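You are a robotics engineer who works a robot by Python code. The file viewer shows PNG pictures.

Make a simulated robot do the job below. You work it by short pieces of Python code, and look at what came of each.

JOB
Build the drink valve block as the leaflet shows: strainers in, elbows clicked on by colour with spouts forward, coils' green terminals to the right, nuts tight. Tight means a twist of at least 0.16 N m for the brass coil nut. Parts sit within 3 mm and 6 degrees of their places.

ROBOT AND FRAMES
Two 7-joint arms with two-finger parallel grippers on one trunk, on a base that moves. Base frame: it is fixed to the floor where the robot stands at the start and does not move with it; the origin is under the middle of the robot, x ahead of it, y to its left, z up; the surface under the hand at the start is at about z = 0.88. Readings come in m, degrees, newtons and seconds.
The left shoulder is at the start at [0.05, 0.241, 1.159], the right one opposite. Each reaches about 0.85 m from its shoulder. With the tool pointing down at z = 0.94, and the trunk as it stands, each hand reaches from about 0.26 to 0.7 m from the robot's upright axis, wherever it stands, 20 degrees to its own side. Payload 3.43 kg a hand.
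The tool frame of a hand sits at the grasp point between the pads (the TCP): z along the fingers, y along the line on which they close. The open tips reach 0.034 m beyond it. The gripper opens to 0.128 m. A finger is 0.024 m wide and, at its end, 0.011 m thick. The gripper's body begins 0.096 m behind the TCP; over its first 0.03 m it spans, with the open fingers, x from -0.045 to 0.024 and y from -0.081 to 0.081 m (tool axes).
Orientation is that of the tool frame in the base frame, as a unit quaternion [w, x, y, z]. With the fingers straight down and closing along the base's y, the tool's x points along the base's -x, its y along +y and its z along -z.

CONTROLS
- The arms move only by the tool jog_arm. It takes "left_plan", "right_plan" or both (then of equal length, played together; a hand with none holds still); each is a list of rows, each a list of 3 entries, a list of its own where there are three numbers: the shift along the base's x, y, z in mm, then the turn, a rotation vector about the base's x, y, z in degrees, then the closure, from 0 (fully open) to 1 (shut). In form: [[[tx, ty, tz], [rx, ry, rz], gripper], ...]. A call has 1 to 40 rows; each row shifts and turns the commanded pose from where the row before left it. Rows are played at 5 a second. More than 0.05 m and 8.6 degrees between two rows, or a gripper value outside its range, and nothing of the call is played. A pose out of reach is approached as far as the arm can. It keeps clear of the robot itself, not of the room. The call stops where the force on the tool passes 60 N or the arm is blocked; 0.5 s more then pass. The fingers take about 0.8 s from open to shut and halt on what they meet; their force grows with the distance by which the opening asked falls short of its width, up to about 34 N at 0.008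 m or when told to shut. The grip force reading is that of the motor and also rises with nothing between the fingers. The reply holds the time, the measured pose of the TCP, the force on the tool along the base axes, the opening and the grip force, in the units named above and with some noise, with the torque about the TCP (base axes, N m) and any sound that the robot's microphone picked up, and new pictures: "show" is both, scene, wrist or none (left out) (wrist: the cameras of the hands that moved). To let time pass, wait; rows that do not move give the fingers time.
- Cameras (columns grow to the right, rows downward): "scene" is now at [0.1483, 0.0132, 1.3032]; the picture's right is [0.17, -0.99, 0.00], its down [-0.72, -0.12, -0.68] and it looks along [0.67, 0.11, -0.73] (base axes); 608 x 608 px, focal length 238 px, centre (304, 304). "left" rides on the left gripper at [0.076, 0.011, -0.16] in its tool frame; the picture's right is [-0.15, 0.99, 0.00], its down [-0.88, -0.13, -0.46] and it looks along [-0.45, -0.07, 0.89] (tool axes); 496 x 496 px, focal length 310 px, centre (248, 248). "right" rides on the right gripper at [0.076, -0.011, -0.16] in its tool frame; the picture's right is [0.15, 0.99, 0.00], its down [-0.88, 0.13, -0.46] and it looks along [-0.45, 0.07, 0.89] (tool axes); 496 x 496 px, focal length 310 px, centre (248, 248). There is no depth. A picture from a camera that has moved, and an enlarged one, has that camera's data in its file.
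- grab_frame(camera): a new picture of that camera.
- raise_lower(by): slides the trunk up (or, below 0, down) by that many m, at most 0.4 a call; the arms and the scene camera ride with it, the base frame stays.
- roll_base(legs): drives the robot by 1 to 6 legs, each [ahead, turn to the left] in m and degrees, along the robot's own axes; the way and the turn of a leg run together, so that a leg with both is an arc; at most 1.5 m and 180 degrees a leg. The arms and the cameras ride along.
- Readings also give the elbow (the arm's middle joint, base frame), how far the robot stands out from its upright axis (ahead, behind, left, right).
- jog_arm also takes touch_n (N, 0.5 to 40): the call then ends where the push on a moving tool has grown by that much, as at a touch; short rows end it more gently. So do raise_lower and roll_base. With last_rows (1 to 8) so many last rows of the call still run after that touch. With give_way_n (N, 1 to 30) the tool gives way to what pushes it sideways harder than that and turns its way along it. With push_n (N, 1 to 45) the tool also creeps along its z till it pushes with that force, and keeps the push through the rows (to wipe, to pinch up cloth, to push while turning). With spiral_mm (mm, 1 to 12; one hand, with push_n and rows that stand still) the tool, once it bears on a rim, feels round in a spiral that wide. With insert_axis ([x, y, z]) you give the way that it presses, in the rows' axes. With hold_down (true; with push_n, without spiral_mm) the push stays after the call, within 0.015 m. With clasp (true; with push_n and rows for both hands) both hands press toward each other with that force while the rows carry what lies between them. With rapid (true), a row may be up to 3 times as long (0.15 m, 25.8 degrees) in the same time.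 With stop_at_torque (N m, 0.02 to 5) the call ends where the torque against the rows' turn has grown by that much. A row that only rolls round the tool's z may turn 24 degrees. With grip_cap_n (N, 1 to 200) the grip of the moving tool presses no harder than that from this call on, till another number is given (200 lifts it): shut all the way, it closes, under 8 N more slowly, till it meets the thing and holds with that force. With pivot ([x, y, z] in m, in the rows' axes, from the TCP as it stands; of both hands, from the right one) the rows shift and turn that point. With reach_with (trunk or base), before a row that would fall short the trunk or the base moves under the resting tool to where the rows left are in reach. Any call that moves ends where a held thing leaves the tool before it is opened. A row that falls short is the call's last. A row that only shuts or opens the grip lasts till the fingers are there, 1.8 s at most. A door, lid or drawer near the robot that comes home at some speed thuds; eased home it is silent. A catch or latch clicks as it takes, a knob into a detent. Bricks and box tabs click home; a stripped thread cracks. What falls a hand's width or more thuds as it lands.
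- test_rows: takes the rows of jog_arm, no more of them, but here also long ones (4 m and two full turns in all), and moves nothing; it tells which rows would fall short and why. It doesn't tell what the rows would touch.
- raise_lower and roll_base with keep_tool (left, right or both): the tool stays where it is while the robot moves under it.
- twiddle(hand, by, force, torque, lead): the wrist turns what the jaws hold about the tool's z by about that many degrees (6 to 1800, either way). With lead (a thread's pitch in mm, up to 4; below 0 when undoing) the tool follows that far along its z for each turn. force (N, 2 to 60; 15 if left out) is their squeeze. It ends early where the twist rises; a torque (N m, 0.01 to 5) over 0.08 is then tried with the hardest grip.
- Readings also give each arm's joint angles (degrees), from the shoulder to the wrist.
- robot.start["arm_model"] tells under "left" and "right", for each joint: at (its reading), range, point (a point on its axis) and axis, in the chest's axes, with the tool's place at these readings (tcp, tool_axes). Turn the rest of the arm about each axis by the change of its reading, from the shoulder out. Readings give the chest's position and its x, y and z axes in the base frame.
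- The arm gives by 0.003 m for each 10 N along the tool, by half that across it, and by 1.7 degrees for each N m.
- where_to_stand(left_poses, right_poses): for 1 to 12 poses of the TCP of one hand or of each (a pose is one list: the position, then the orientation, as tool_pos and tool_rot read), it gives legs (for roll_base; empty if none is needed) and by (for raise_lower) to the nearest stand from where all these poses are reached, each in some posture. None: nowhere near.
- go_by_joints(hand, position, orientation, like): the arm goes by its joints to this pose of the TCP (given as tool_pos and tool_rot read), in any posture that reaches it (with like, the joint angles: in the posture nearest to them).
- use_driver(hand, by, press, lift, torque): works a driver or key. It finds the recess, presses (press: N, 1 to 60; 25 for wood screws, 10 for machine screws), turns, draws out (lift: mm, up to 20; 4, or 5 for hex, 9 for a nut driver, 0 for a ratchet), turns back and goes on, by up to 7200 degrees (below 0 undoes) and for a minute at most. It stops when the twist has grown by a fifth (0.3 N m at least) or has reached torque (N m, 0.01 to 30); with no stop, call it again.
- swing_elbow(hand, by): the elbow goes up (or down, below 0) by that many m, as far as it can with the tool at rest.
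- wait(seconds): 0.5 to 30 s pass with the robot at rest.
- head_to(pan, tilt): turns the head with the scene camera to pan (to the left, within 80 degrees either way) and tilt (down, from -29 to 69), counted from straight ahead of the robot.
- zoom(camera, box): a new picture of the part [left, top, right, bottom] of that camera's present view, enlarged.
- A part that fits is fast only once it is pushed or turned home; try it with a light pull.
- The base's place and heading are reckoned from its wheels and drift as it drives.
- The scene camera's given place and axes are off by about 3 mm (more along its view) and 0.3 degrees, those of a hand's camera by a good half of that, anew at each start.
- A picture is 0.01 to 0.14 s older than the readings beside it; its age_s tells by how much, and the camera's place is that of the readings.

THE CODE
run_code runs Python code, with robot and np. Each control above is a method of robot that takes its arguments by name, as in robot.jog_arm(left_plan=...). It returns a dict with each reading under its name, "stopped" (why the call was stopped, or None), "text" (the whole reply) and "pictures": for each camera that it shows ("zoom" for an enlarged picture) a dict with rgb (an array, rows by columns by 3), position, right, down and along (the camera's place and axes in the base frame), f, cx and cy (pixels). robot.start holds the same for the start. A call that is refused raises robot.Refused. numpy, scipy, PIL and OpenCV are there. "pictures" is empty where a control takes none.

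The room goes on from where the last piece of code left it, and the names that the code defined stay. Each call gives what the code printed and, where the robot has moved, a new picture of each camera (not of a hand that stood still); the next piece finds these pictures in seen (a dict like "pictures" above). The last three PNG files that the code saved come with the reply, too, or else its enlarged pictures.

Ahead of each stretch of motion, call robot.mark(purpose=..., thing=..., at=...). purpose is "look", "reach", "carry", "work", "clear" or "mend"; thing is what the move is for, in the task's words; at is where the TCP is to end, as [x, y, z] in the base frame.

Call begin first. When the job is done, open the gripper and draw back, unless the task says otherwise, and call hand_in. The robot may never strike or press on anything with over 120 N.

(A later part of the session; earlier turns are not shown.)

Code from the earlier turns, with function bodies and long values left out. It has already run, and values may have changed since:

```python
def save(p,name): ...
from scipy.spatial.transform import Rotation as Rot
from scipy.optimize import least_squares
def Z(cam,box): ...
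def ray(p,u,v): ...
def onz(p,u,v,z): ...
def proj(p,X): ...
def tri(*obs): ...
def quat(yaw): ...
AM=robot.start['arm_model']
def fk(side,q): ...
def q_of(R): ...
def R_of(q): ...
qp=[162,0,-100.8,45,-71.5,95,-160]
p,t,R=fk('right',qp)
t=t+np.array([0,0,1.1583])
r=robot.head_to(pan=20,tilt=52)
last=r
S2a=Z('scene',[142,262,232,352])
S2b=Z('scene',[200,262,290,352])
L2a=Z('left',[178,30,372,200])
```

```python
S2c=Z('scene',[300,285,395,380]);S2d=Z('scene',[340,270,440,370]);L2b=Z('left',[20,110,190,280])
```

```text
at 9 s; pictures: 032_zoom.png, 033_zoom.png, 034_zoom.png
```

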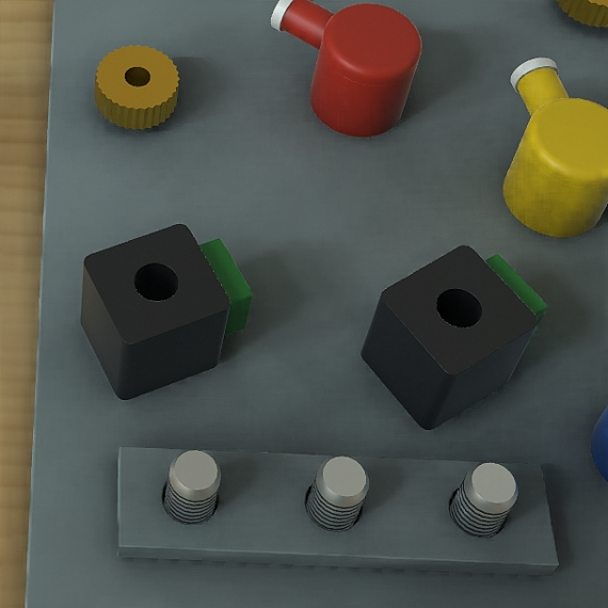

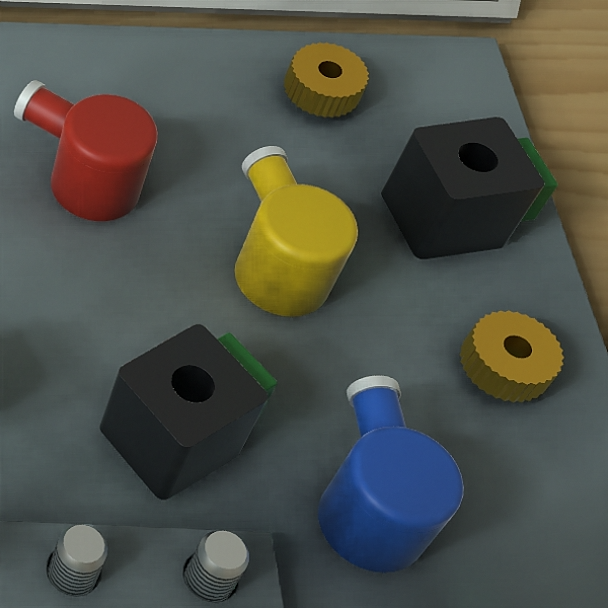

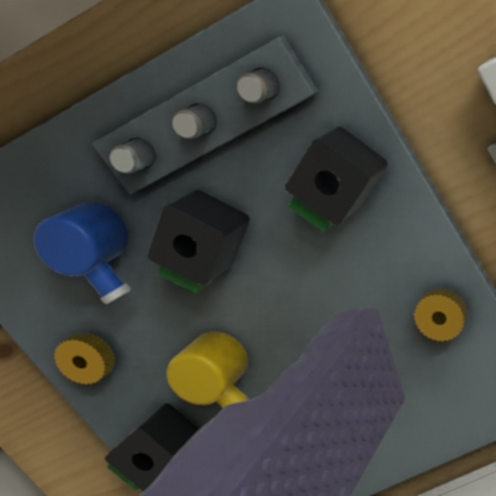

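```python
OBS={
'sockY':[(S2a,180,381),(L2a,372,158)],
'sockR':[(S2a,463,392),(L2a,226.5,233)],
'sockB':[(S2b,356.5,403),(L2a,92,303)],
'tipY':[(S2a,199,159),(L2a,419,263)],
'tipR':[(S2a,478,168.5),(L2a,270,335)],
'tipB':[(S2b,369,178),(L2a,133,402)],
'cBL':[(S2a,172,197),(L2a,481,267)],
'cFL':[(S2a,33,462),(L2a,427,76)],
'cBR':[(S2b,534,222),(L2a,100,451)],
'cFR':[(S2b,495,495),(L2a,15,296)],
'nutL':[(S2c,138,76.5),(L2b,439,318.5)],
'nutR':[(S2d,518,346.5),(L2b,79.5,362)],
'coilL':[(S2c,156.5,282),(L2b,327,182.5)],
'coilM':[(S2c,459,308),(L2b,185,246)],
'coilR':[(S2d,478,157),(L2b,143,462)],
'str1':[(S2c,194,470),(L2b,251,88)],
'str2':[(S2c,343.5,476.5),(L2b,186,124)],
'str3':[(S2c,493.5,483),(L2b,122,159)],
'elY':[(S2d,311,222),(L2b,194,377)],
'elB':[(S2d,405,478),(L2b,63,246)],
}
T={}
for k,o in OBS.items():
    X,e=tri(*o);T[k]=X;print(k,X,e)
def corners(p,pts,z):
    C=np.array([onz(p,u,v,z) for u,v in pts]);c=C.mean(0)
    e=np.roll(C,-1,0)-C
    print('c',c,'len',np.linalg.norm(e,axis=1)*1000,'ang',np.degrees(np.arctan2(e[:,1],e[:,0])))
corners(S2c,[(82,257),(184,222),(231,305),(126,345)],T['coilL'][2])
corners(S2c,[(380,292),(466,243),(540,323),(452,377)],T['coilL'][2])
corners(S2d,[(412,127),(502,116),(546,187),(452,200)],T['coilL'][2])
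def dia(p,a,b,z): return round(float(np.linalg.norm(onz(p,*a,z)-onz(p,*b,z))*1000),1)
print('nut',dia(S2c,(96,77),(180,77),T['nutL'][2]),dia(S2c,(125,77),(151,77),T['nutL'][2]))
print('coil hole',dia(S2c,(134.5,282),(178.5,282),T['coilL'][2]))
print('stem',dia(S2b,(356,185),(384,185),0.96),dia(S2b,(371,278),(413,278),0.915))
print('sock',dia(S2b,(315,403),(398,403),0.927),dia(S2b,(329,403),(384,403),0.927))
print('str',dia(S2c,(168,480),(221,480),0.91))
print('elb',dia(S2c,(324,42),(422,42),0.922))
```

```text
sockY [0.4901 0.3368 0.9248] [0.17, 0.17]
sockR [0.5102 0.2588 0.9254] [0.16, 0.16]
sockB [0.5305 0.1812 0.9259] [0.01, 0.01]
tipY [0.5394 0.3479 0.9616] [0.16, 0.16]
tipR [0.5594 0.2711 0.9617] [0.36, 0.36]
tipB [0.5801 0.1946 0.961 ] [0.7, 0.7]
cBL [0.5544 0.3938 0.9133] [0.1, 0.1]
cFL [0.4597 0.3691 0.9129] [0.5, 0.5]
cBR [0.6166 0.1635 0.9123] [0.37, 0.37]
cFR [0.5205 0.1379 0.9136] [0.64, 0.64]
nutL [0.6447 0.0772 0.9047] [0.15, 0.15]
nutR [ 0.6304 -0.1338  0.9063] [0.28, 0.28]
coilL [0.557  0.0497 0.9225] [0.02, 0.02]
coilM [ 0.5741 -0.0346  0.9232] [0.18, 0.18]
coilR [ 0.6918 -0.1144  0.9235] [0.39, 0.39]
str1 [0.5072 0.0261 0.9144] [0.21, 0.21]
str2 [ 0.5172 -0.0127  0.9146] [0.3, 0.3]
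str3 [ 0.527  -0.0514  0.9156] [0.14, 0.14]
elY [ 0.6465 -0.0627  0.923 ] [0.4, 0.4]
elB [ 0.5617 -0.0971  0.9226] [0.71, 0.71]
c [0.5572 0.05   0.9225] len [32.8976 30.8045 33.0806 31.4484] ang [ -50.5693 -140.526   130.5454   39.1511]
c [ 0.5745 -0.0346  0.9225] len [32.3297 31.4423 32.6525 31.6452] ang [ -41.2744 -131.7857  139.0737   47.6342]
c [ 0.6925 -0.1144  0.9225] len [32.7801 31.8285 33.1874 32.2312] ang [ -63.7217 -153.6268  116.9703   25.6524]
nut 28.1 8.7
coil hole 12.7
stem 7.8 12.7
sock 22.9 15.2
str 14.4
elb 31.9
at 9 s; pictures: none, as the robot has not moved
```

```python
from scipy.interpolate import BSpline
RD=Rot.from_quat([0,1,0,0])
def Ryaw(y): return (Rot.from_euler('z',y,degrees=True)*RD).as_matrix()
def pos(r=None): return np.array((r or last)['left_tool_pos'],float)
def rot(r=None): return R_of((r or last)['left_tool_rot'])
YAW=[-2.6]
def yaw_now(r=None):
    R=rot(r);y=np.degrees(np.arctan2(-R[1,0],-R[0,0]))
    return YAW[0]+((y-YAW[0]+180)%360-180)
def clo(mm): return float(np.clip(1-mm/128,0,1))
GR=[0.0]
def plan(ctrl,yaw=None,grip=None,vmax=40,wmax=8.0,amax=14,yspan=(0,1),gspan=(0,0.7),nmin=2,level=True):
    """smooth path from the present pose along a quadratic B-spline through control points"""
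    p0=pos();y0=yaw_now();y1=y0 if yaw is None else yaw;g0=GR[0];g1=g0 if grip is None else grip
    C=np.array([p0]+[np.array(c,float) for c in ctrl]);k=min(2,len(C)-1)
    kn=np.r_[np.zeros(k),np.linspace(0,1,len(C)-k+1),np.ones(k)]
    u=np.linspace(0,1,801);Pp=BSpline(kn,C,k)(u)*1000
    s=np.r_[0,np.cumsum(np.linalg.norm(np.diff(Pp,axis=0),axis=1))];f=s/s[-1] if s[-1]>1e-6 else u
    Y=y0+(y1-y0)*np.clip((f-yspan[0])/(yspan[1]-yspan[0]),0,1)
    c=np.r_[0,np.cumsum(np.maximum(np.diff(s)/vmax,np.abs(np.diff(Y))/wmax)+1e-9)]
    ramp=vmax/amax
    n=nmin
    while True:
        t=np.arange(n)+0.5;w=np.minimum(1,np.minimum(t,n-t)/ramp)
        if w.sum()>=c[-1]: break
        n+=1
    cc=np.r_[0,np.cumsum(w)]/w.sum()*c[-1]
    PP=np.stack([np.interp(cc,c,Pp[:,i]) for i in range(3)],1);YY=np.interp(cc,c,Y)
    tilt=Rot.from_matrix(rot()@Ryaw(y0).T).as_rotvec()
    Rs=[Rot.from_rotvec(tilt*((1-i/n) if level else 1))*Rot.from_matrix(Ryaw(YY[i])) for i in range(n+1)]
    rows=[]
    for i in range(n):
        a=np.clip(((i+1)/n-gspan[0])/(gspan[1]-gspan[0]),0,1)
        rows.append([[float(v) for v in PP[i+1]-PP[i]],[float(v) for v in (Rs[i+1]*Rs[i].inv()).as_rotvec(degrees=True)],float(g0+(g1-g0)*a)])
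    return rows
def brief(r):
    R=rot(r)
    print('t',r['clock'],'pos',pos(r),'yaw %.1f'%yaw_now(r),'tilt',np.round(np.degrees(R[:2,2]),2),'F',r['left_wrist_force'],'T',r['left_torque'],'open',r['left_opening'],'gf',r['left_grip_force'],'stopped',r['stopped'])
    print('   q',r['left_joint angles'],'elbow',r['left_elbow'],'chest',r['chest position'])
    known=('clock','left_','right_','trunk travel','robot x','stands out','chest ','head pan')
    for l in r['text'].split('\n'):
        if not l.startswith(known) or 'mean' in l: print('   >>',l)
def run(rows,**kw):
    global last
    r=robot.jog_arm(left_plan=rows,**kw)
    YAW[0]+=sum(x[1][2] for x in rows) if not r['stopped'] else 0
    last=r;YAW[0]=yaw_now(r);GR[0]=rows[-1][2];brief(r);return r
def mark(p,t,a): robot.mark(purpose=p,thing=t,at=[float(v) for v in a])
def Zat(cam,X,half):
    p=robot.grab_frame(camera=cam)['pictures'][cam];u,v=proj(p,X);W=p['rgb'].shape[1]
    u=min(max(u,half),W-half);v=min(max(v,half),W-half)
    z=Z(cam,[round(u-half),round(v-half),round(u-half)+2*half,round(v-half)+2*half]);z['tcp']=pos();z['R']=rot();z['cam']=cam;return z
tg=np.array([0.5571,0.0498,0.985])
rows=plan([tg+[0,0,0.09],tg],yaw=-50.3,grip=clo(47),yspan=(0,0.9))
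print(len(rows),robot.test_rows(left_plan=rows)['text'])
mark('reach','coil',[0.5571,0.0498,0.935])
run(rows)
A1=Zat('left',T['coilL'],60)
```

```text
11 left hand would fall short: row 8, 9 (row 8: joint 1, 2 at its end (1 is at the shoulder); short by 0.038 m and 7.0 degrees; another posture of the arm reaches the last pose; with reach_with the robot looks for a place from which the rows are in reach)
t 10.9 pos [0.5548 0.0847 1.0742] yaw -38.8 tilt [-0.01 -0.36] F [-0.8, -0.5, -0.5] T [-0.01, -0.01, 0.01] open 0.047 gf 0.1 stopped None
   q [-66.3, 146.7, 92.0, 110.7, 114.0, -96.3, 42.8] elbow [0.4955, 0.3744, 1.2661] chest [0.1799, -0.0039, 1.1579]
   >> left hand out of reach, approached as far as the arm can: row 8 (row 8: joint 1, 2 at its end (1 is at the shoulder); short by 0.038 m and 7.0 degrees)
   >> left joints allow a turn about the tool's z of: [210.0, -130.0]
at 11 s; pictures: scene, left, 038_zoom.png
```

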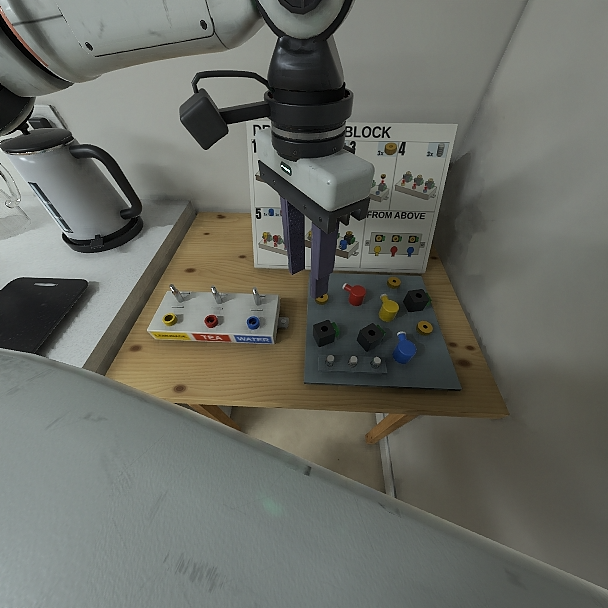

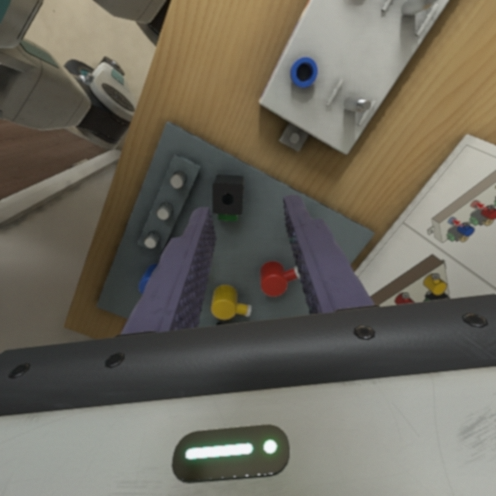

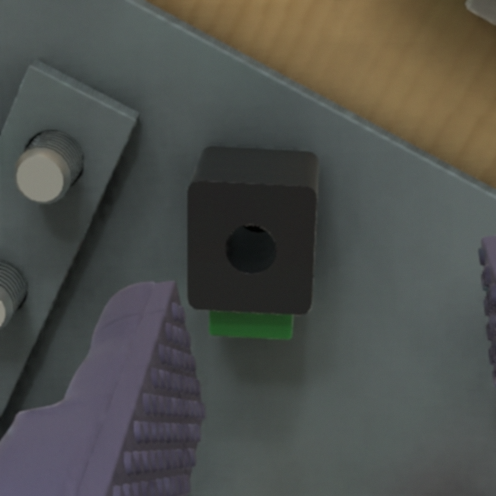

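```python
CH=np.array(last['chest position']);CA=np.array(last['chest axes']).T
RG=np.array(AM['left']['range'])
def fkw(q):
    p,t,R=fk('left',q);return p@CA.T+CH,CA@t+CH,CA@R
def ik(X,yaw,q0,w=0.002,ez=None):
    Rt=Ryaw(yaw)
    def f(q):
        p,t,R=fkw(q);e=[(t-X)*1000,Rot.from_matrix(R@Rt.T).as_rotvec(degrees=True)*3,w*(q-q0)]
        if ez is not None:e.append([(p[3][2]-ez)*20])
        return np.concatenate(e)
    s=least_squares(f,np.clip(q0,RG[:,0]+1,RG[:,1]-1),bounds=(RG[:,0],RG[:,1]));return s.x,np.linalg.norm(s.fun[:6])
qn=np.array(last['left_joint angles'])
q0=np.array([100,33,-88,110,100,-96,30.])
np.set_printoptions(precision=3,linewidth=160)
for nm,X,y in [('pre',tg,-50.3),('coilR',[0.692,-0.114,0.935],-64),('nutF',[0.735,-0.068,0.926],-75),('nutF up',[0.735,-0.068,1.0],-75),('stemY',[0.54,0.348,0.96],-75),('stemY up',[0.54,0.348,1.03],-75),('sockY',[0.49,0.337,0.96],14.6),('sockY up',[0.49,0.337,1.03],14.6),('sockR',[0.51,0.259,0.96],14.6),('sockB',[0.53,0.181,0.96],14.6),('str1',[0.507,0.026,0.935],14.6),('elB',[0.562,-0.097,0.935],-160),('elY',[0.646,-0.063,0.935],-150)]:
    for ez in (1.2,1.3):
        q,e=ik(np.array(X),y,q0,ez=ez);print(nm,np.round(q),round(e,2),fkw(q)[0][3])
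qg,_=ik(tg+[0,0,0.03],-50.3,q0,ez=1.2)
for a in np.linspace(0,1,9):
    p,t,R=fkw(qn+(qg-qn)*a);print(round(a,2),'elbow',p[3],'wrist',p[5],'tcp',t,'z',R[:,2])
print(tri((S2c,156.5,282),(A1,251.5,249)))
```

```text
pre [ 98.  28. -87. 113.  99. -93.  38.] 0.0 [0.527 0.348 1.2  ]
pre [ 121.   24. -111.  113.  114.  -73.   32.] 0.0 [0.499 0.334 1.3  ]
coilR [  99.  -12. -105.   50.  108.  -83.   -2.] 0.0 [0.534 0.14  1.2  ]
coilR [ 116.  -23. -145.   50.  156.  -68.  -16.] 0.03 [0.494 0.091 1.267]
nutF [  99.   -9. -111.   45.  112.  -81.  -23.] 0.0 [0.539 0.157 1.2  ]
nutF [ 111.  -18. -147.   45.  154.  -70.  -34.] 0.05 [0.513 0.115 1.249]
nutF up [ 98.  -8. -88.  41.  94. -97. -22.] 0.0 [0.539 0.157 1.2  ]
nutF up [ 118.  -19. -147.   42.  159.  -78.  -36.] 0.02 [0.499 0.114 1.28 ]
stemY [ 143.   81. -139.  124.   98.  -89.  -33.] 0.0 [0.305 0.536 1.199]
stemY [ 150.   79. -147.  124.   99.  -87.  -33.] 0.09 [0.304 0.534 1.21 ]
stemY up [ 132.   80. -113.  120.  105. -102.  -32.] 0.0 [0.313 0.534 1.199]
stemY up [ 161.   75. -147.  120.  109.  -94.  -34.] 0.06 [0.301 0.528 1.24 ]
sockY [ 75.  90. -66. 135.  96. -96.  62.] 0.01 [0.274 0.543 1.161]
sockY [  3. 117.  -7. 135. 108. -69.  56.] 0.0 [0.267 0.51  1.3  ]
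sockY up [ 169.   84. -147.  131.  109. -102.   62.] 0.0 [0.28  0.54  1.196]
sockY up [ 169.   84. -147.  131.  109. -102.   62.] 0.13 [0.28  0.54  1.197]
sockR [ 115.   72. -108.  135.   99.  -89.   78.] 0.0 [0.359 0.519 1.2  ]
sockR [ 148.   62. -147.  135.  106.  -72.   74.] 0.02 [0.349 0.498 1.282]
sockB [103.  55. -96. 130.  99. -89.  91.] 0.0 [0.441 0.468 1.2  ]
sockB [ 133.   47. -130.  130.  109.  -69.   86.] 0.0 [0.423 0.442 1.3  ]
str1 [ 99.  23. -96. 120.  96. -84. 114.] 0.0 [0.535 0.324 1.2  ]
str1 [ 120.   17. -116.  120.  109.  -63.  109.] 0.0 [0.51  0.298 1.3  ]
elB [ 98.   0. -96.  89.  98. -84. -69.] 0.0 [0.547 0.202 1.2  ]
elB [ 119.   -6. -119.   89.  124.  -63.  -78.] 0.0 [0.51  0.17  1.299]
elY [ 98.   4. -99.  77. 100. -84. -75.] 0.0 [0.548 0.22  1.2  ]
elY [ 120.   -6. -130.   77.  134.  -62.  -87.] 0.0 [0.511 0.173 1.299]
0.0 elbow [0.495 0.377 1.267] wrist [0.555 0.085 1.311] tcp [0.555 0.083 1.075] z [ 0.001 -0.008 -1.   ]
0.12 elbow [0.413 0.446 1.307] wrist [0.572 0.192 1.338] tcp [0.6   0.22  1.105] z [ 0.116  0.119 -0.986]
0.25 elbow [0.33  0.501 1.291] wrist [0.559 0.314 1.349] tcp [0.591 0.337 1.116] z [ 0.137  0.095 -0.986]
0.38 elbow [0.278 0.535 1.229] wrist [0.537 0.41  1.317] tcp [0.568 0.394 1.084] z [ 0.133 -0.067 -0.989]
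0.5 elbow [0.278 0.543 1.149] wrist [0.541 0.444 1.258] tcp [0.566 0.376 1.033] z [ 0.11  -0.29  -0.951]
0.62 elbow [0.33  0.524 1.087] wrist [0.576 0.403 1.212] tcp [0.583 0.294 1.003] z [ 0.031 -0.461 -0.887]
0.75 elbow [0.411 0.48  1.073] wrist [0.61  0.3   1.209] tcp [0.59  0.186 1.003] z [-0.086 -0.484 -0.871]
0.88 elbow [0.488 0.418 1.115] wrist [0.605 0.169 1.236] tcp [0.574 0.094 1.014] z [-0.133 -0.318 -0.939]
1.0 elbow [0.528 0.345 1.2  ] wrist [0.557 0.05  1.251] tcp [0.557 0.05  1.015] z [-0. -0. -1.]
(array([0.558, 0.05 , 0.921]), [0.05, 0.05])
at 11 s; pictures: none, as the robot has not moved
```

```python
X=np.array([0.5573,0.0498,1.06])
qg,e=ik(X,-50.3,q0,ez=1.23);print(qg,e)
mark('reach','coil',[0.5573,0.0498,0.935])
try:
    r=robot.go_by_joints(hand='left',position=X.tolist(),orientation=quat(-50.3),like=qg.tolist());last=r;YAW[0]=-50;brief(r)
except robot.Refused as ex: print('refused',ex)
```

```text
[ 103.808   26.239  -79.547  107.855  107.227 -101.585   36.844] 2.6020517199530624e-05
refused it found no way there; nothing moved
at 11 s; pictures: scene
```

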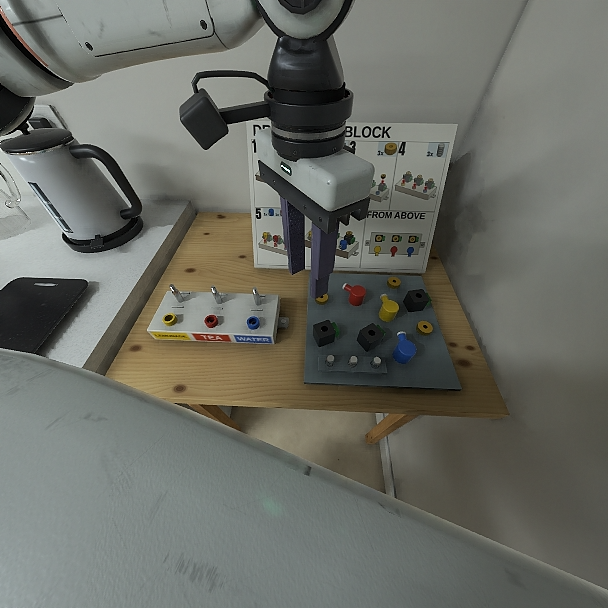

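```python
def dev(X,y,ez):
    qg,e=ik(np.array(X),y,q0,ez=ez);a0=pos();d=np.array(X)-a0;mx=0;lo=9
    for a in np.linspace(0,1,41):
        p,t,R=fkw(qn+(qg-qn)*a);s=np.clip((t-a0)@d/(d@d),0,1);mx=max(mx,np.linalg.norm(t-a0-s*d));lo=min(lo,t[2])
    return np.round(qg),round(e,2),round(mx,3),round(lo,3)
for X in ([0.55,0.16,1.06],[0.55,0.2,1.06],[0.55,0.24,1.06],[0.52,0.24,1.06],[0.52,0.28,1.06]):
    for ez in (1.2,1.26,1.32): print(X,ez,dev(X,-45,ez))
```

```text
[0.55, 0.16, 1.06] 1.2 (array([  99.,   46.,  -73.,  118.,  108., -108.,   34.]), np.float64(0.0), np.float64(0.236), np.float64(1.039))
[0.55, 0.16, 1.06] 1.26 (array([117.,  48., -94., 118., 114., -95.,  29.]), np.float64(0.0), np.float64(0.228), np.float64(1.049))
[0.55, 0.16, 1.06] 1.32 (array([ 136.,   44., -116.,  118.,  122.,  -83.,   23.]), np.float64(0.0), np.float64(0.218), np.float64(1.058))
[0.55, 0.2, 1.06] 1.2 (array([ 101.,   54.,  -74.,  120.,  108., -107.,   27.]), np.float64(0.0), np.float64(0.203), np.float64(1.043))
[0.55, 0.2, 1.06] 1.26 (array([ 122.,   55., -100.,  120.,  114.,  -95.,   22.]), np.float64(0.0), np.float64(0.197), np.float64(1.048))
[0.55, 0.2, 1.06] 1.32 (array([ 142.,   50., -124.,  120.,  122.,  -83.,   16.]), np.float64(0.0), np.float64(0.186), np.float64(1.054))
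[0.55, 0.24, 1.06] 1.2 (array([ 103.,   61.,  -77.,  120.,  108., -107.,   20.]), np.float64(0.0), np.float64(0.174), np.float64(1.045))
[0.55, 0.24, 1.06] 1.26 (array([ 129.,   61., -108.,  120.,  115.,  -95.,   15.]), np.float64(0.0), np.float64(0.17), np.float64(1.046))
[0.55, 0.24, 1.06] 1.32 (array([ 150.,   54., -134.,  120.,  122.,  -83.,    9.]), np.float64(0.0), np.float64(0.157), np.float64(1.047))
[0.52, 0.24, 1.06] 1.2 (array([ 104.,   64.,  -76.,  126.,  112., -107.,   24.]), np.float64(0.0), np.float64(0.162), np.float64(1.05))
[0.52, 0.24, 1.06] 1.26 (array([ 133.,   64., -110.,  126.,  117.,  -95.,   18.]), np.float64(0.0), np.float64(0.163), np.float64(1.051))
[0.52, 0.24, 1.06] 1.32 (array([ 156.,   56., -136.,  126.,  123.,  -83.,   12.]), np.float64(0.0), np.float64(0.153), np.float64(1.053))
[0.52, 0.28, 1.06] 1.2 (array([ 110.,   72.,  -83.,  126.,  111., -107.,   15.]), np.float64(0.0), np.float64(0.141), np.float64(1.051))
[0.52, 0.28, 1.06] 1.26 (array([ 147.,   69., -124.,  126.,  116.,  -95.,   10.]), np.float64(0.0), np.float64(0.143), np.float64(1.047))
[0.52, 0.28, 1.06] 1.32 (array([ 165.,   60., -147.,  126.,  122.,  -85.,    4.]), np.float64(0.01), np.float64(0.131), np.float64(1.046))
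at 11 s; pictures: none, as the robot has not moved
```

```python
mark('mend','arm posture, to reach the coil',[0.55,0.22,1.06])
for X in ([0.55,0.22,1.06],[0.54,0.25,1.06],[0.52,0.28,1.06]):
    X=np.array(X);qg,e=ik(X,-50.3,q0,ez=1.21)
    try:
        r=robot.go_by_joints(hand='left',position=X.tolist(),orientation=quat(-50.3),like=qg.tolist());last=r;YAW[0]=-50;brief(r);break
    except robot.Refused as ex: print('refused',ex)
```

```text
t 17.0 pos [0.551 0.22  1.06 ] yaw -50.3 tilt [ 0.1  -0.05] F [0.0, 0.2, -0.1] T [0.01, 0.0, -0.02] open 0.047 gf 0.2 stopped None
   q [105.8, 58.3, -80.4, 120.3, 109.4, -105.2, 17.6] elbow [0.4228, 0.4796, 1.2104] chest [0.1805, -0.0043, 1.1573]
at 17 s; pictures: scene, left
```

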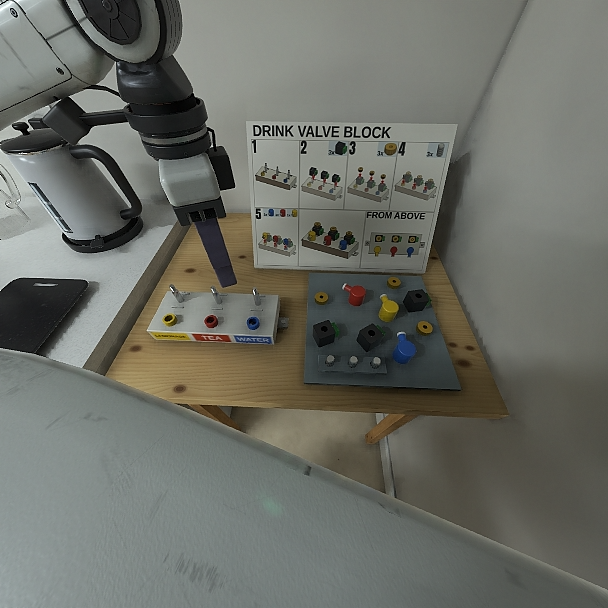

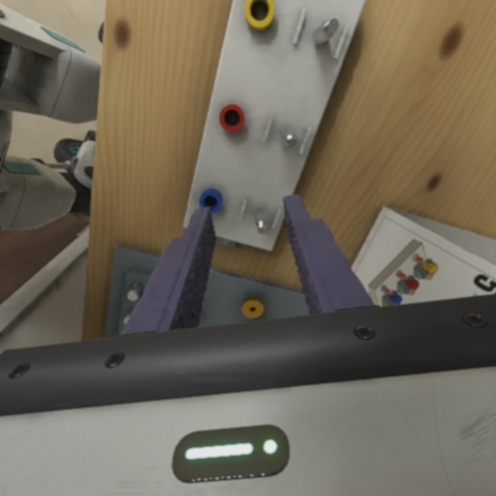

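```python
def ZL(box,cam='left'):
    z=Z(cam,box);z['tcp']=pos();z['R']=rot();z['cam']=cam;return z
B1=ZL([235,0,355,120]);B2=ZL([205,70,325,190]);B3=ZL([190,160,310,280])
def tour(pts):
    p=pos();y=yaw_now();rows=[]
    for X,yy in pts:
        X=np.array(X,float);rows.append([((X-p)*1000).tolist(),[0,0,float(yy-y)],0.6]);p=X;y=yy
    print(robot.test_rows(left_plan=rows)['text'])
def visit(x,y,z,yaw,h=1.02): return [([x,y,h],yaw),([x,y,z],yaw),([x,y,h],yaw)]
tour(visit(.557,.05,.935,-50)+visit(.58,.195,.96,-75)+visit(.574,-.035,.935,-41)+visit(.56,.271,.96,-75)+visit(.692,-.114,.935,-64)+visit(.54,.348,.96,-75)+visit(.735,-.068,.926,-75))
tour(visit(.54,.348,.96,-75)+visit(.507,.026,.935,14.6)+visit(.49,.337,.96,14.6)+visit(.646,-.063,.935,-150)+visit(.49,.337,.96,14.6,1.05)+visit(.562,-.097,.935,-160))
```

```text
every row is in reach
every row is in reach
at 17 s; pictures: scene, 044_zoom.png, 045_zoom.png, 046_zoom.png
```

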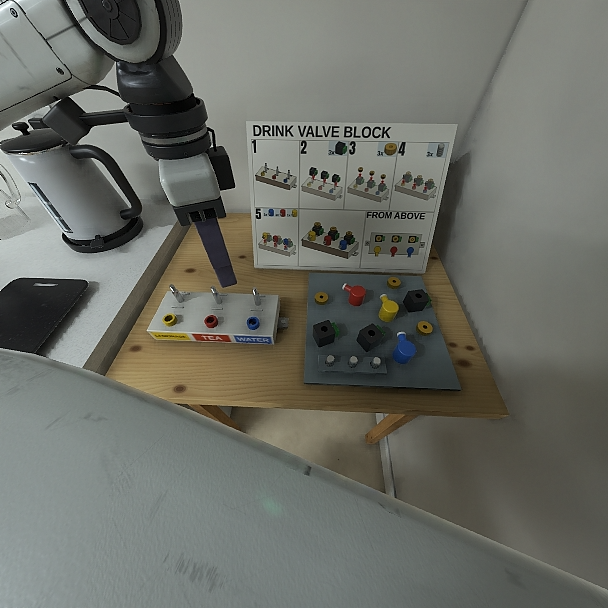

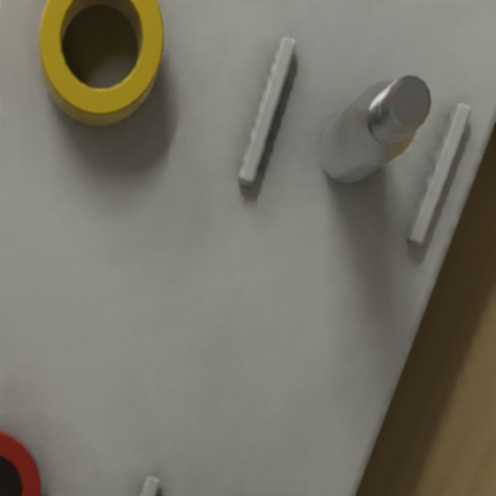

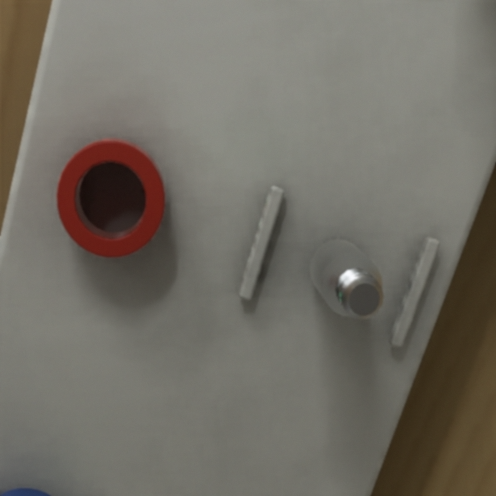

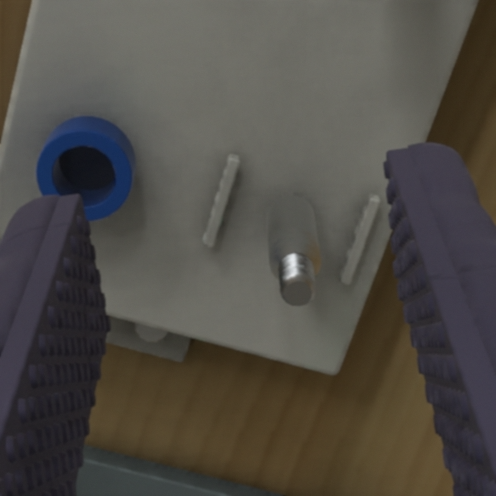

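```python
for z in (S2a,S2b,S2c,S2d): z['cam']='scene'
for z in (L2a,L2b): z['cam']='left'
OBS['tipY'].append((B1,410,100));OBS['sockY'].append((B1,101.5,43))
OBS['tipR'].append((B2,364.5,299));OBS['sockR'].append((B2,111,200))
OBS['tipB'].append((B3,297,293));OBS['sockB'].append((B3,84.5,176))
OBS['coilL'].append((A1,251.5,249))
CAL={'left':np.zeros(6),'scene':np.zeros(6)}
def cor(p,c=None):
    c=CAL[p['cam']] if c is None else c
    M=np.stack([p['right'],p['down'],p['along']],1);M2=M@Rot.from_rotvec(np.radians(c[3:])).as_matrix()
    q=dict(p);q['position']=np.array(p['position'])+M@c[:3]/1000;q['right'],q['down'],q['along']=M2.T;return q
def BA(show=True):
    ks=list(OBS);x0=np.r_[CAL['left'],CAL['scene'],np.concatenate([tri(*OBS[k])[0]*1000 for k in ks])]
    def f(x,det=False):
        c={'left':x[:6],'scene':x[6:12]};e=[x[:3]/1.3,x[3:6]/0.15,x[6:9]/3,x[9:12]/0.3];cache={};D={}
        for i,k in enumerate(ks):
            X=x[12+3*i:15+3*i]/1000;D[k]=[]
            for p,u,v in OBS[k]:
                if id(p) not in cache: cache[id(p)]=cor(p,c[p['cam']])
                q=cache[id(p)];dd=(X-q['position'])@q['along'];r_=(proj(q,X)-[u,v])*dd/q['f']*1000
                e.append(r_/0.3);D[k].append(round(float(np.linalg.norm(r_)),2))
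        return D if det else np.concatenate(e)
    s=least_squares(f,x0,loss='soft_l1');CAL['left']=s.x[:6];CAL['scene']=s.x[6:12];D=f(s.x,True)
    sd=np.sqrt(np.diag(np.linalg.inv(s.jac.T@s.jac)))
    for i,k in enumerate(ks):
        T[k]=s.x[12+3*i:15+3*i]/1000
        if show is True or (show and k in show): print(k,np.round(T[k]*1000,1),D[k])
    print('cal',CAL,'sd',sd[:6])
BA()
def go(rows,**kw):
    t=robot.test_rows(left_plan=rows)['text']
    if 'every row is in reach' not in t: print('NOT RUN:',t);raise RuntimeError(t)
    return run(rows,**kw)
np.set_printoptions(precision=4)
tg=np.r_[T['coilL'][:2],0.98]
mark('reach','coil',[*tg[:2],0.935])
go(plan([tg+[0,0,0.07],tg],yaw=-50.3))
A2=Zat('left',T['coilL'],70)
```

```text
sockY [491. 335. 927.] [0.34, 0.38, 0.49]
sockR [511.  257.7 927.5] [0.13, 0.29, 0.11]
sockB [531.1 180.4 928.1] [0.23, 0.46, 0.08]
tipY [541.  348.3 961.6] [0.16, 1.54, 0.45]
tipR [560.5 270.5 962.9] [0.05, 0.61, 0.72]
tipB [580.6 193.7 963.4] [0.18, 0.64, 0.24]
cBL [555.3 392.1 914.9] [0.2, 0.2]
cFL [460.9 367.7 914.4] [0.25, 0.24]
cBR [616.9 162.7 914.6] [0.17, 0.18]
cFR [521.3 137.4 915.8] [0.36, 0.37]
nutL [644.9  76.8 907. ] [0.2, 0.2]
nutR [ 630.9 -133.9  908.1] [0.01, 0.01]
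coilL [557.4  49.5 924.7] [0.12, 0.22, 0.25]
coilM [574.6 -34.6 925.1] [0.17, 0.18]
coilR [ 692.  -114.5  925.6] [0.05, 0.05]
str1 [508.   26.  916.2] [0.02, 0.02]
str2 [518.  -12.8 916.3] [0.18, 0.18]
str3 [527.8 -51.4 917.2] [0.11, 0.11]
elY [647.1 -62.9 924.8] [0.5, 0.7]
elB [562.  -97.  924.5] [0.51, 0.75]
cal {'left': array([-0.853,  0.991,  0.692, -0.028, -0.027,  0.059]), 'scene': array([-1.451, -1.342, -0.384,  0.014,  0.231, -0.034])} sd [0.894 1.096 1.35  0.122 0.119 0.117]
t 19.0 pos [0.5564 0.0483 0.9796] yaw -50.2 tilt [-0.01  0.26] F [0.4, 0.1, 0.1] T [0.0, 0.01, -0.04] open 0.047 gf 0.0 stopped None
   q [99.6, 27.4, -89.3, 112.8, 99.9, -91.6, 37.9] elbow [0.5276, 0.3487, 1.2051] chest [0.1801, -0.0046, 1.1569]
   >> left joints allow a turn about the tool's z of: [210.0, -170.0]
at 19 s; pictures: scene, left, 053_zoom.png
```

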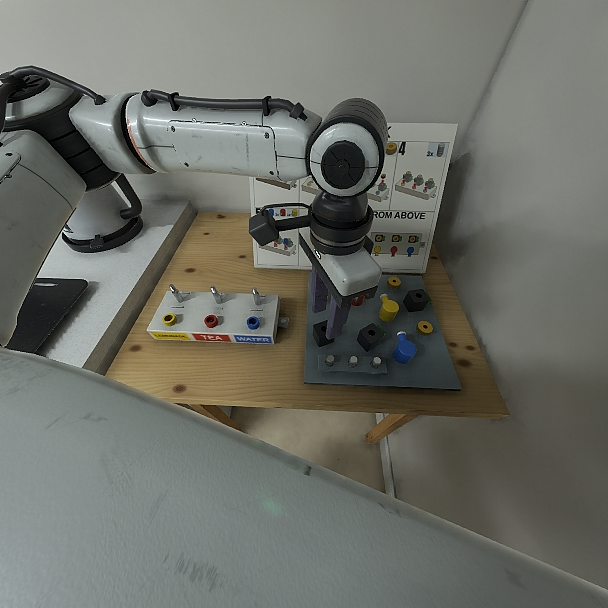

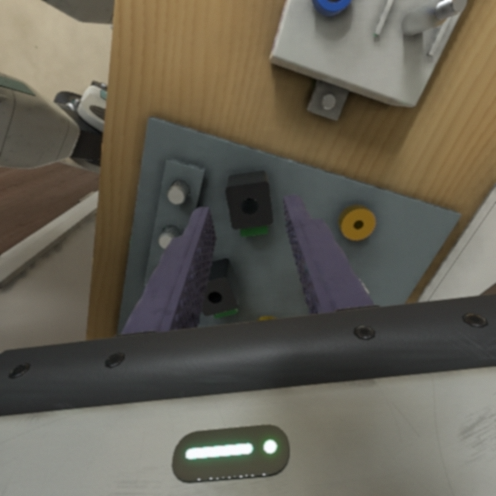

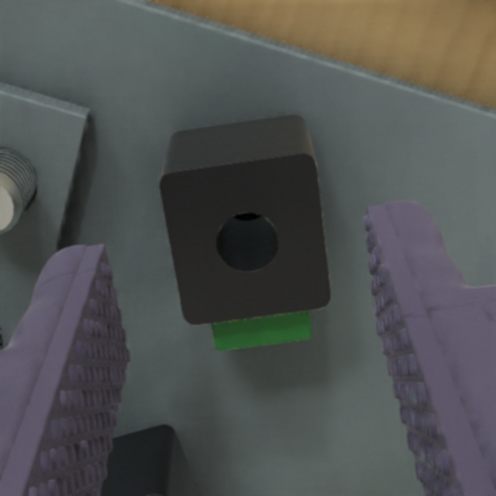

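```python
def intool(p,u,v,zt):
    q=cor(p);o,d=ray(q,u,v);R=p['R'];o=R.T@(o-p['tcp']);d=R.T@d;return (o+d*(zt-o[2])/d[2])*1000
for uv in [(105,246),(129,358),(365,211),(377,325)]: print(intool(A2,*uv,0.034))
OBS['coilL'].append((A2,247.5,241.5));OBS['tipY']=[o for o in OBS['tipY'] if o[0] is not L2a]
BA(['coilL','tipB','tipR','tipY'])
corners(cor(A2),[(159,175),(316,152),(331,305),(184,325)],T['coilL'][2])
F1=Zat('scene',pos()+[0,0,-0.04],45)
A3=Zat('left',T['nutL'],42);A4=Zat('left',T['str1'],60)
```

```text
[ 11.0043 -25.1228  34.    ]
[-12.3215 -25.2452  34.    ]
[10.4506 23.3661 34.    ]
[-12.6033  23.3794  34.    ]
tipY [541.2 349.1 960.1] [0.18, 0.18]
tipR [560.3 270.5 962.1] [0.04, 0.64, 0.96]
tipB [580.5 193.5 962.5] [0.11, 0.7, 0.33]
coilL [556.9  49.2 924.1] [0.03, 0.25, 0.18, 0.73]
cal {'left': array([-0.7138,  0.9895,  0.655 ,  0.0188, -0.0847,  0.1074]), 'scene': array([-1.5761, -0.7184, -0.6527, -0.0037,  0.2685, -0.0026])} sd [0.922  1.0739 1.3347 0.1167 0.1267 0.1249]
c [0.5562 0.049  0.9241] len [31.666  33.0503 31.6091 33.0086] ang [  39.542   -51.603  -140.5316  128.4944]
at 19 s; pictures: 056_zoom.png, 058_zoom.png, 060_zoom.png
```

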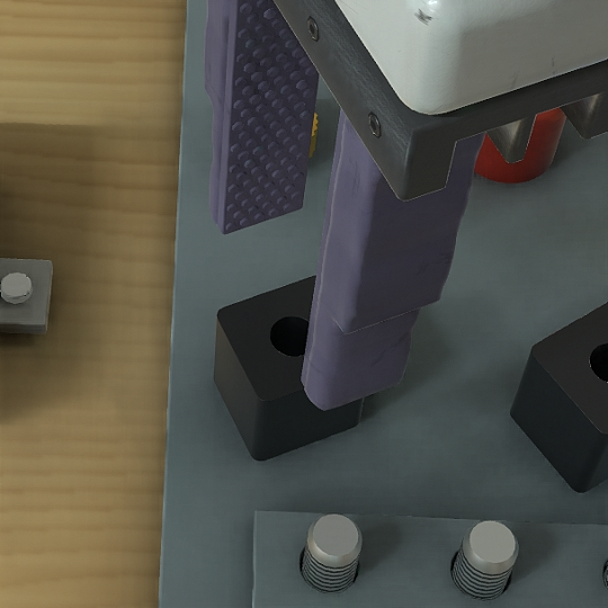

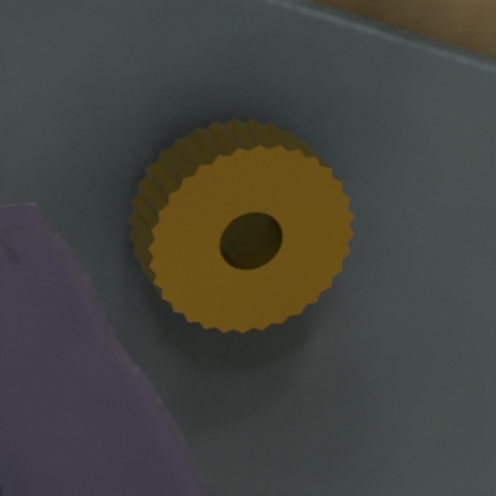

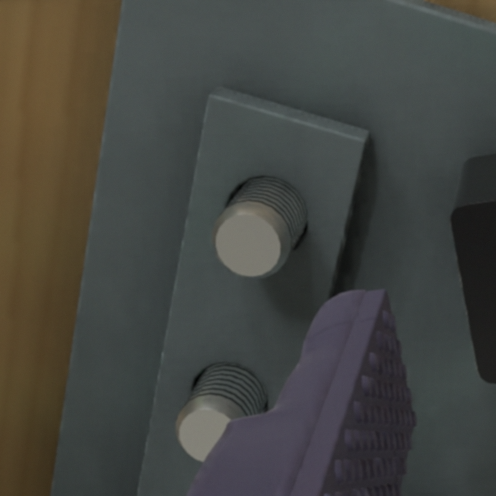

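```python
OBS['nutL'].append((A3,251.5,240.5));OBS['str1'].append((A4,248.5,245))
FING=[(105,246),(129,358),(365,211),(377,325)]
def BA(show=True):
    ks=list(OBS);x0=np.r_[CAL['left'],CAL['scene'],np.concatenate([tri(*OBS[k])[0]*1000 for k in ks])]
    def f(x,det=False):
        c={'left':x[:6],'scene':x[6:12]};e=[x[:3]/1.3,x[3:6]/0.15,x[6:9]/3,x[9:12]/0.3];cache={};D={}
        q=cor(A2,c['left']);m=np.zeros(3)
        for u,v in FING:
            o,d=ray(q,u,v);o=A2['R'].T@(o-A2['tcp']);d=A2['R'].T@d;m+=(o+d*(0.034-o[2])/d[2])*250
        e.append(m[:2]/[0.4,0.2])
        for i,k in enumerate(ks):
            X=x[12+3*i:15+3*i]/1000;D[k]=[]
            for p,u,v in OBS[k]:
                if id(p) not in cache: cache[id(p)]=cor(p,c[p['cam']])
                q=cache[id(p)];dd=(X-q['position'])@q['along'];r_=(proj(q,X)-[u,v])*dd/q['f']*1000
                e.append(r_/0.4);D[k].append(round(float(np.linalg.norm(r_)),2))
        return D if det else np.concatenate(e)
    s=least_squares(f,x0,loss='soft_l1');CAL['left']=s.x[:6];CAL['scene']=s.x[6:12];D=f(s.x,True)
    for i,k in enumerate(ks):
        T[k]=s.x[12+3*i:15+3*i]/1000
        if show is True or (show and k in show): print(k,np.round(T[k]*1000,1),D[k])
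    print('cal',CAL,'fing',s.fun[12:14])
BA()
tg=np.r_[T['coilL'][:2],0.936]
go(plan([tg],yaw=-50.8,vmax=18,amax=9),show='none')
r=run([[[0,0,0],[0,0,0],1.0]],show='none')
G1=Zat('left',T['coilL'],70)
```

```text
sockY [491.1 336.1 924.3] [0.31, 0.13, 0.47]
sockR [511.  258.4 925. ] [0.17, 0.16, 0.1]
sockB [531.1 180.7 925.8] [0.36, 0.2, 0.12]
tipY [541.8 350.1 958.4] [0.13, 0.13]
tipR [560.7 271.  960.8] [0.05, 0.63, 1.24]
tipB [581.  194.  961.1] [0.09, 0.91, 0.54]
cBL [555.6 393.1 912.4] [0.19, 0.18]
cFL [460.8 368.7 912. ] [0.29, 0.27]
cBR [616.9 162.6 912.4] [0.18, 0.18]
cFR [520.9 137.5 913.7] [0.42, 0.43]
nutL [644.6  76.4 905. ] [0.1, 0.38, 0.24]
nutR [ 630.2 -134.8  906.7] [0.05, 0.05]
coilL [557.1  49.4 922.6] [0.04, 0.23, 0.41, 0.44]
coilM [574.  -35.1 923.5] [0.16, 0.16]
coilR [ 691.5 -115.4  924.2] [0.16, 0.17]
str1 [507.1  25.7 914.9] [0.06, 0.34, 0.37]
str2 [517.3 -13.1 914.6] [0.23, 0.24]
str3 [527.  -51.9 915.6] [0.15, 0.15]
elY [646.5 -63.6 923.3] [0.5, 0.58]
elB [561.3 -97.6 923. ] [0.55, 0.68]
cal {'left': array([ 0.2302, -0.0637,  0.8358, -0.0832, -0.1479,  0.1365]), 'scene': array([-2.1117, -0.4386, -0.3476, -0.0451,  0.3254,  0.0121])} fing [-0.1952 -0.5683]
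t 20.5 pos [0.5559 0.051  0.9379] yaw -50.7 tilt [-0.1   0.05] F [-1.0, -0.7, 0.2] T [0.04, 0.0, 0.02] open 0.047 gf 0.0 stopped None
   q [95.2, 28.0, -92.4, 114.1, 94.3, -88.3, 37.8] elbow [0.5277, 0.351, 1.1824] chest [0.1801, -0.0046, 1.1569]
   >> left joints allow a turn about the tool's z of: [210.0, -130.0]
t 21.4 pos [0.5557 0.0511 0.9391] yaw -50.8 tilt [ 0.16 -0.46] F [-1.0, 0.7, 0.1] T [-0.03, -0.01, -0.01] open 0.0314 gf 34.0 stopped None
   q [95.1, 28.5, -92.3, 114.5, 94.0, -87.9, 37.7] elbow [0.5269, 0.3537, 1.1832] chest [0.1801, -0.0046, 1.1569]
   >> left_mean force: [-0.15, 0.15, -0.13]
   >> right_mean force: [0.02, 0.02, -0.1]
   >> left joints allow a turn about the tool's z of: [210.0, -130.0]
at 21 s; pictures: scene, left, 065_zoom.png
```

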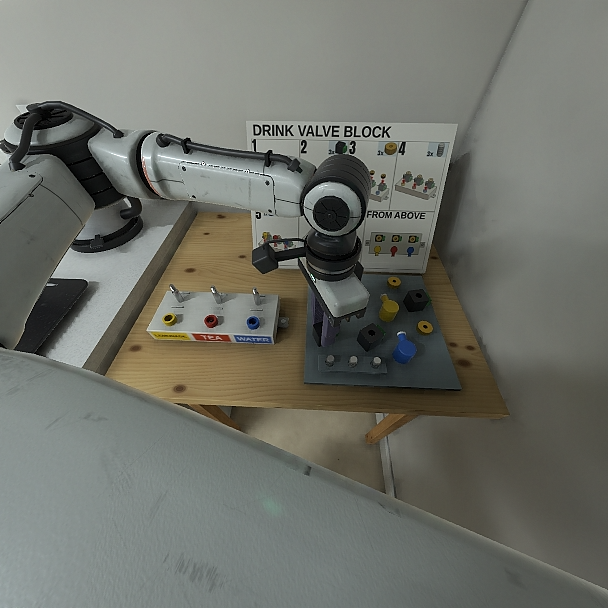

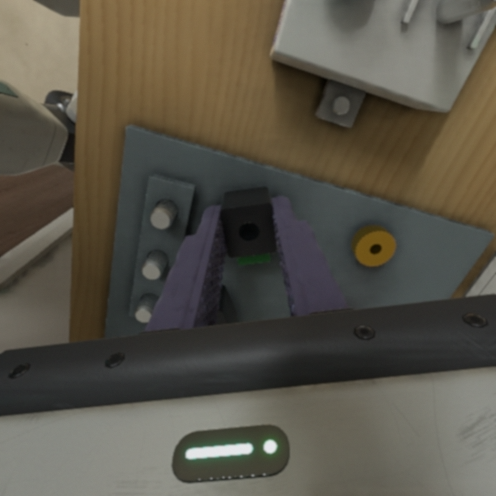

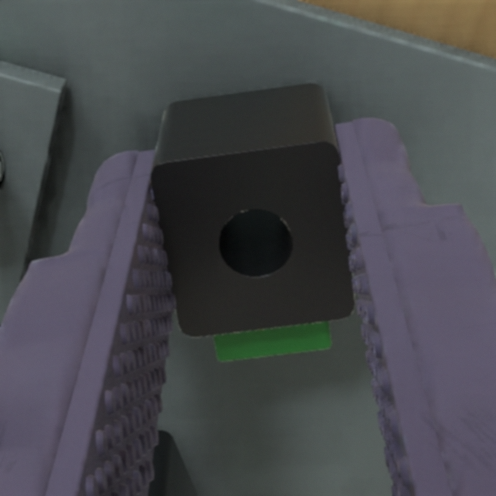

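```python
h=intool(G1,256,243,pos()[2]-T['coilL'][2]);print('hole in tool',h)
BY=np.degrees(np.arctan2(*(T['sockY']-T['sockB'])[[1,0]]))-90;print('block yaw',BY)
def over(target,off,yaw,z):
    o=Ryaw(yaw)@np.array([off[0],off[1],0])/1000
    return np.array([target[0]-o[0],target[1]-o[1],z])
tg=over(T['tipB'],h,BY-90,1.024)
mark('carry','coil',[*tg[:2],0.964])
p=pos()
go(plan([[p[0],p[1],1.05],[tg[0],tg[1],1.05],tg],yaw=BY-90,yspan=(0.15,0.85),vmax=35,amax=12),show='none')
H1=ZL([140,60,340,260]);H2=Zat('scene',T['tipB'],50)
```

```text
hole in tool [-1.7133  1.2542 16.5325]
block yaw 14.41399295531464
t 23.8 pos [0.5805 0.1938 1.0193] yaw -75.5 tilt [-0.22  0.46] F [-0.6, 0.5, -1.0] T [0.03, 0.04, 0.03] open 0.0314 gf 34.3 stopped None
   q [100.4, 52.1, -83.4, 116.2, 102.5, -100.8, -7.2] elbow [0.4553, 0.4583, 1.1987] chest [0.1799, -0.005, 1.159]
   >> left joints allow a turn about the tool's z of: [160.0, -180.0]
at 24 s; pictures: scene, left, 069_zoom.png, 071_zoom.png
```

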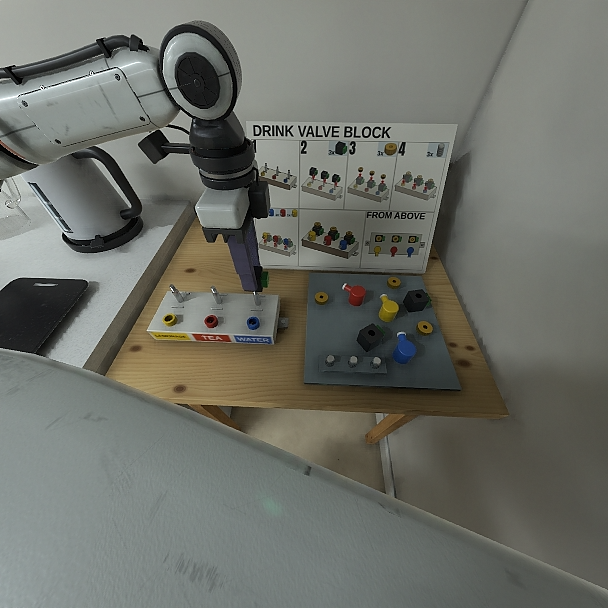

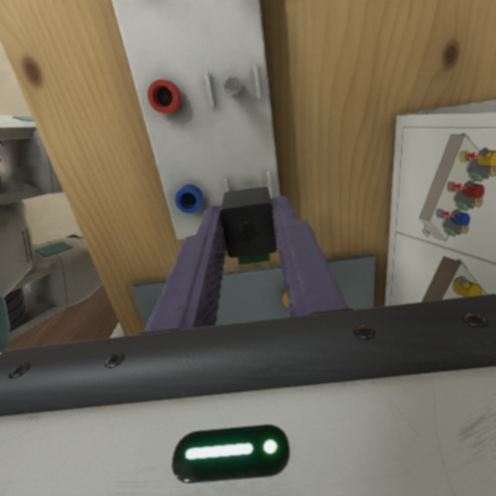

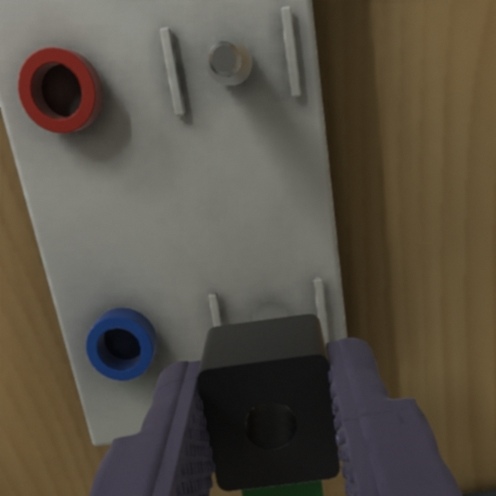

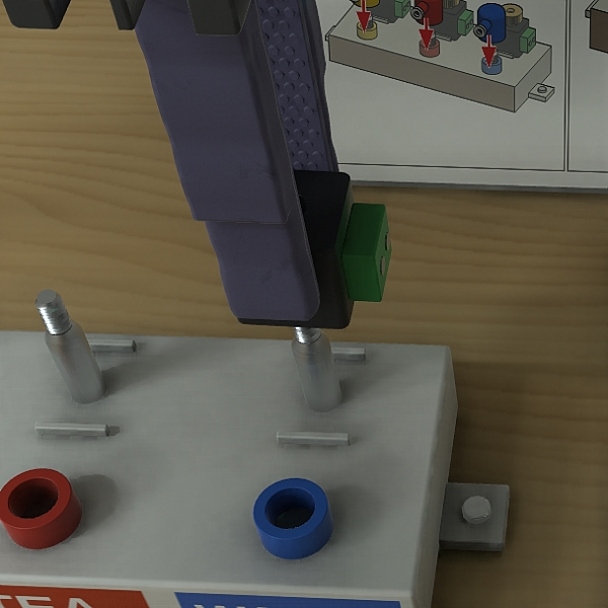

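```python
q=cor(H1)
for k,uv in {'sockB':(116,349),'sockR':(56,89.5),'tipR':(222,57)}.items():
    print(k,(onz(q,*uv,T[k][2])-T[k])*1000);OBS[k].append((H1,*uv))
BA(['sockY','sockR','sockB','tipY','tipR','tipB'])
h=intool(H1,271.5,426,0.0165);print(h)
print('coil bottom',pos()+rot()@np.array([h[0],h[1],51])/1000,'top',pos()+rot()@h/1000)
print(robot.grab_frame(camera='left').keys())
```

```text
sockB [-1.4599  0.6894  0.    ]
sockR [-0.622   0.8739  0.    ]
tipR [0.0487 1.2767 0.    ]
sockY [491.  336.1 925.9] [0.41, 0.11, 0.78]
sockR [511.  258.8 926.3] [0.12, 0.35, 0.33, 0.59]
sockB [530.9 181.2 927.1] [0.18, 0.4, 0.45, 1.01]
tipY [541.6 349.8 960.1] [0.04, 0.04]
tipR [560.9 271.7 961.5] [0.08, 1.27, 0.76, 0.65]
tipB [580.9 194.3 962.1] [0.1, 1.04, 0.48]
cal {'left': array([ 0.1852,  0.0386,  0.76  , -0.0669, -0.0914,  0.093 ]), 'scene': array([-2.0911, -1.3627, -0.6351, -0.0812,  0.2607,  0.0629])} fing [-0.3438  0.1303]
[-2.0796  1.0415 16.5   ]
coil bottom [0.5818 0.1925 0.9683] top [0.582  0.1922 1.0028]
dict_keys(['stopped', 'text', 'taken', 'pictures'])
at 24 s; pictures: none, as the robot has not moved
```

```python
rows=[[[-1.4,2.2,-1],[0,0,0],1.0],[[0,0,-3],[0,0,0],1.0]]+[[[0,0,-5],[0,0,0],1.0]]*9+[[[0,0,-2.5],[0,0,0],1.0]]*5
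r=go(rows,touch_n=6,show='none')
H3=ZL([140,100,340,300]);H4=Zat('scene',T['tipB']-[0,0,0.02],50)
```

```text
t 26.5 pos [0.5802 0.196  0.9825] yaw -75.9 tilt [ 0.04 -0.32] F [1.4, -3.8, -2.1] T [-0.19, -0.04, -0.03] open 0.0314 gf 33.8 stopped stopped in row 11 (left hand): the force on the tool changed by as much as was asked; the commanded pose now lies on the row's line, as far along as the tool got
   q [95.8, 54.4, -84.8, 118.7, 97.9, -96.6, -8.3] elbow [0.4486, 0.4638, 1.1809] chest [0.1802, -0.0053, 1.159]
   >> left joints allow a turn about the tool's z of: [160.0, -180.0]
   >> stopped in row 11 (left hand): the force on the tool changed by as much as was asked; the commanded pose now lies on the row's line, as far along as the tool got
at 26 s; pictures: scene, left, 076_zoom.png, 078_zoom.png
```

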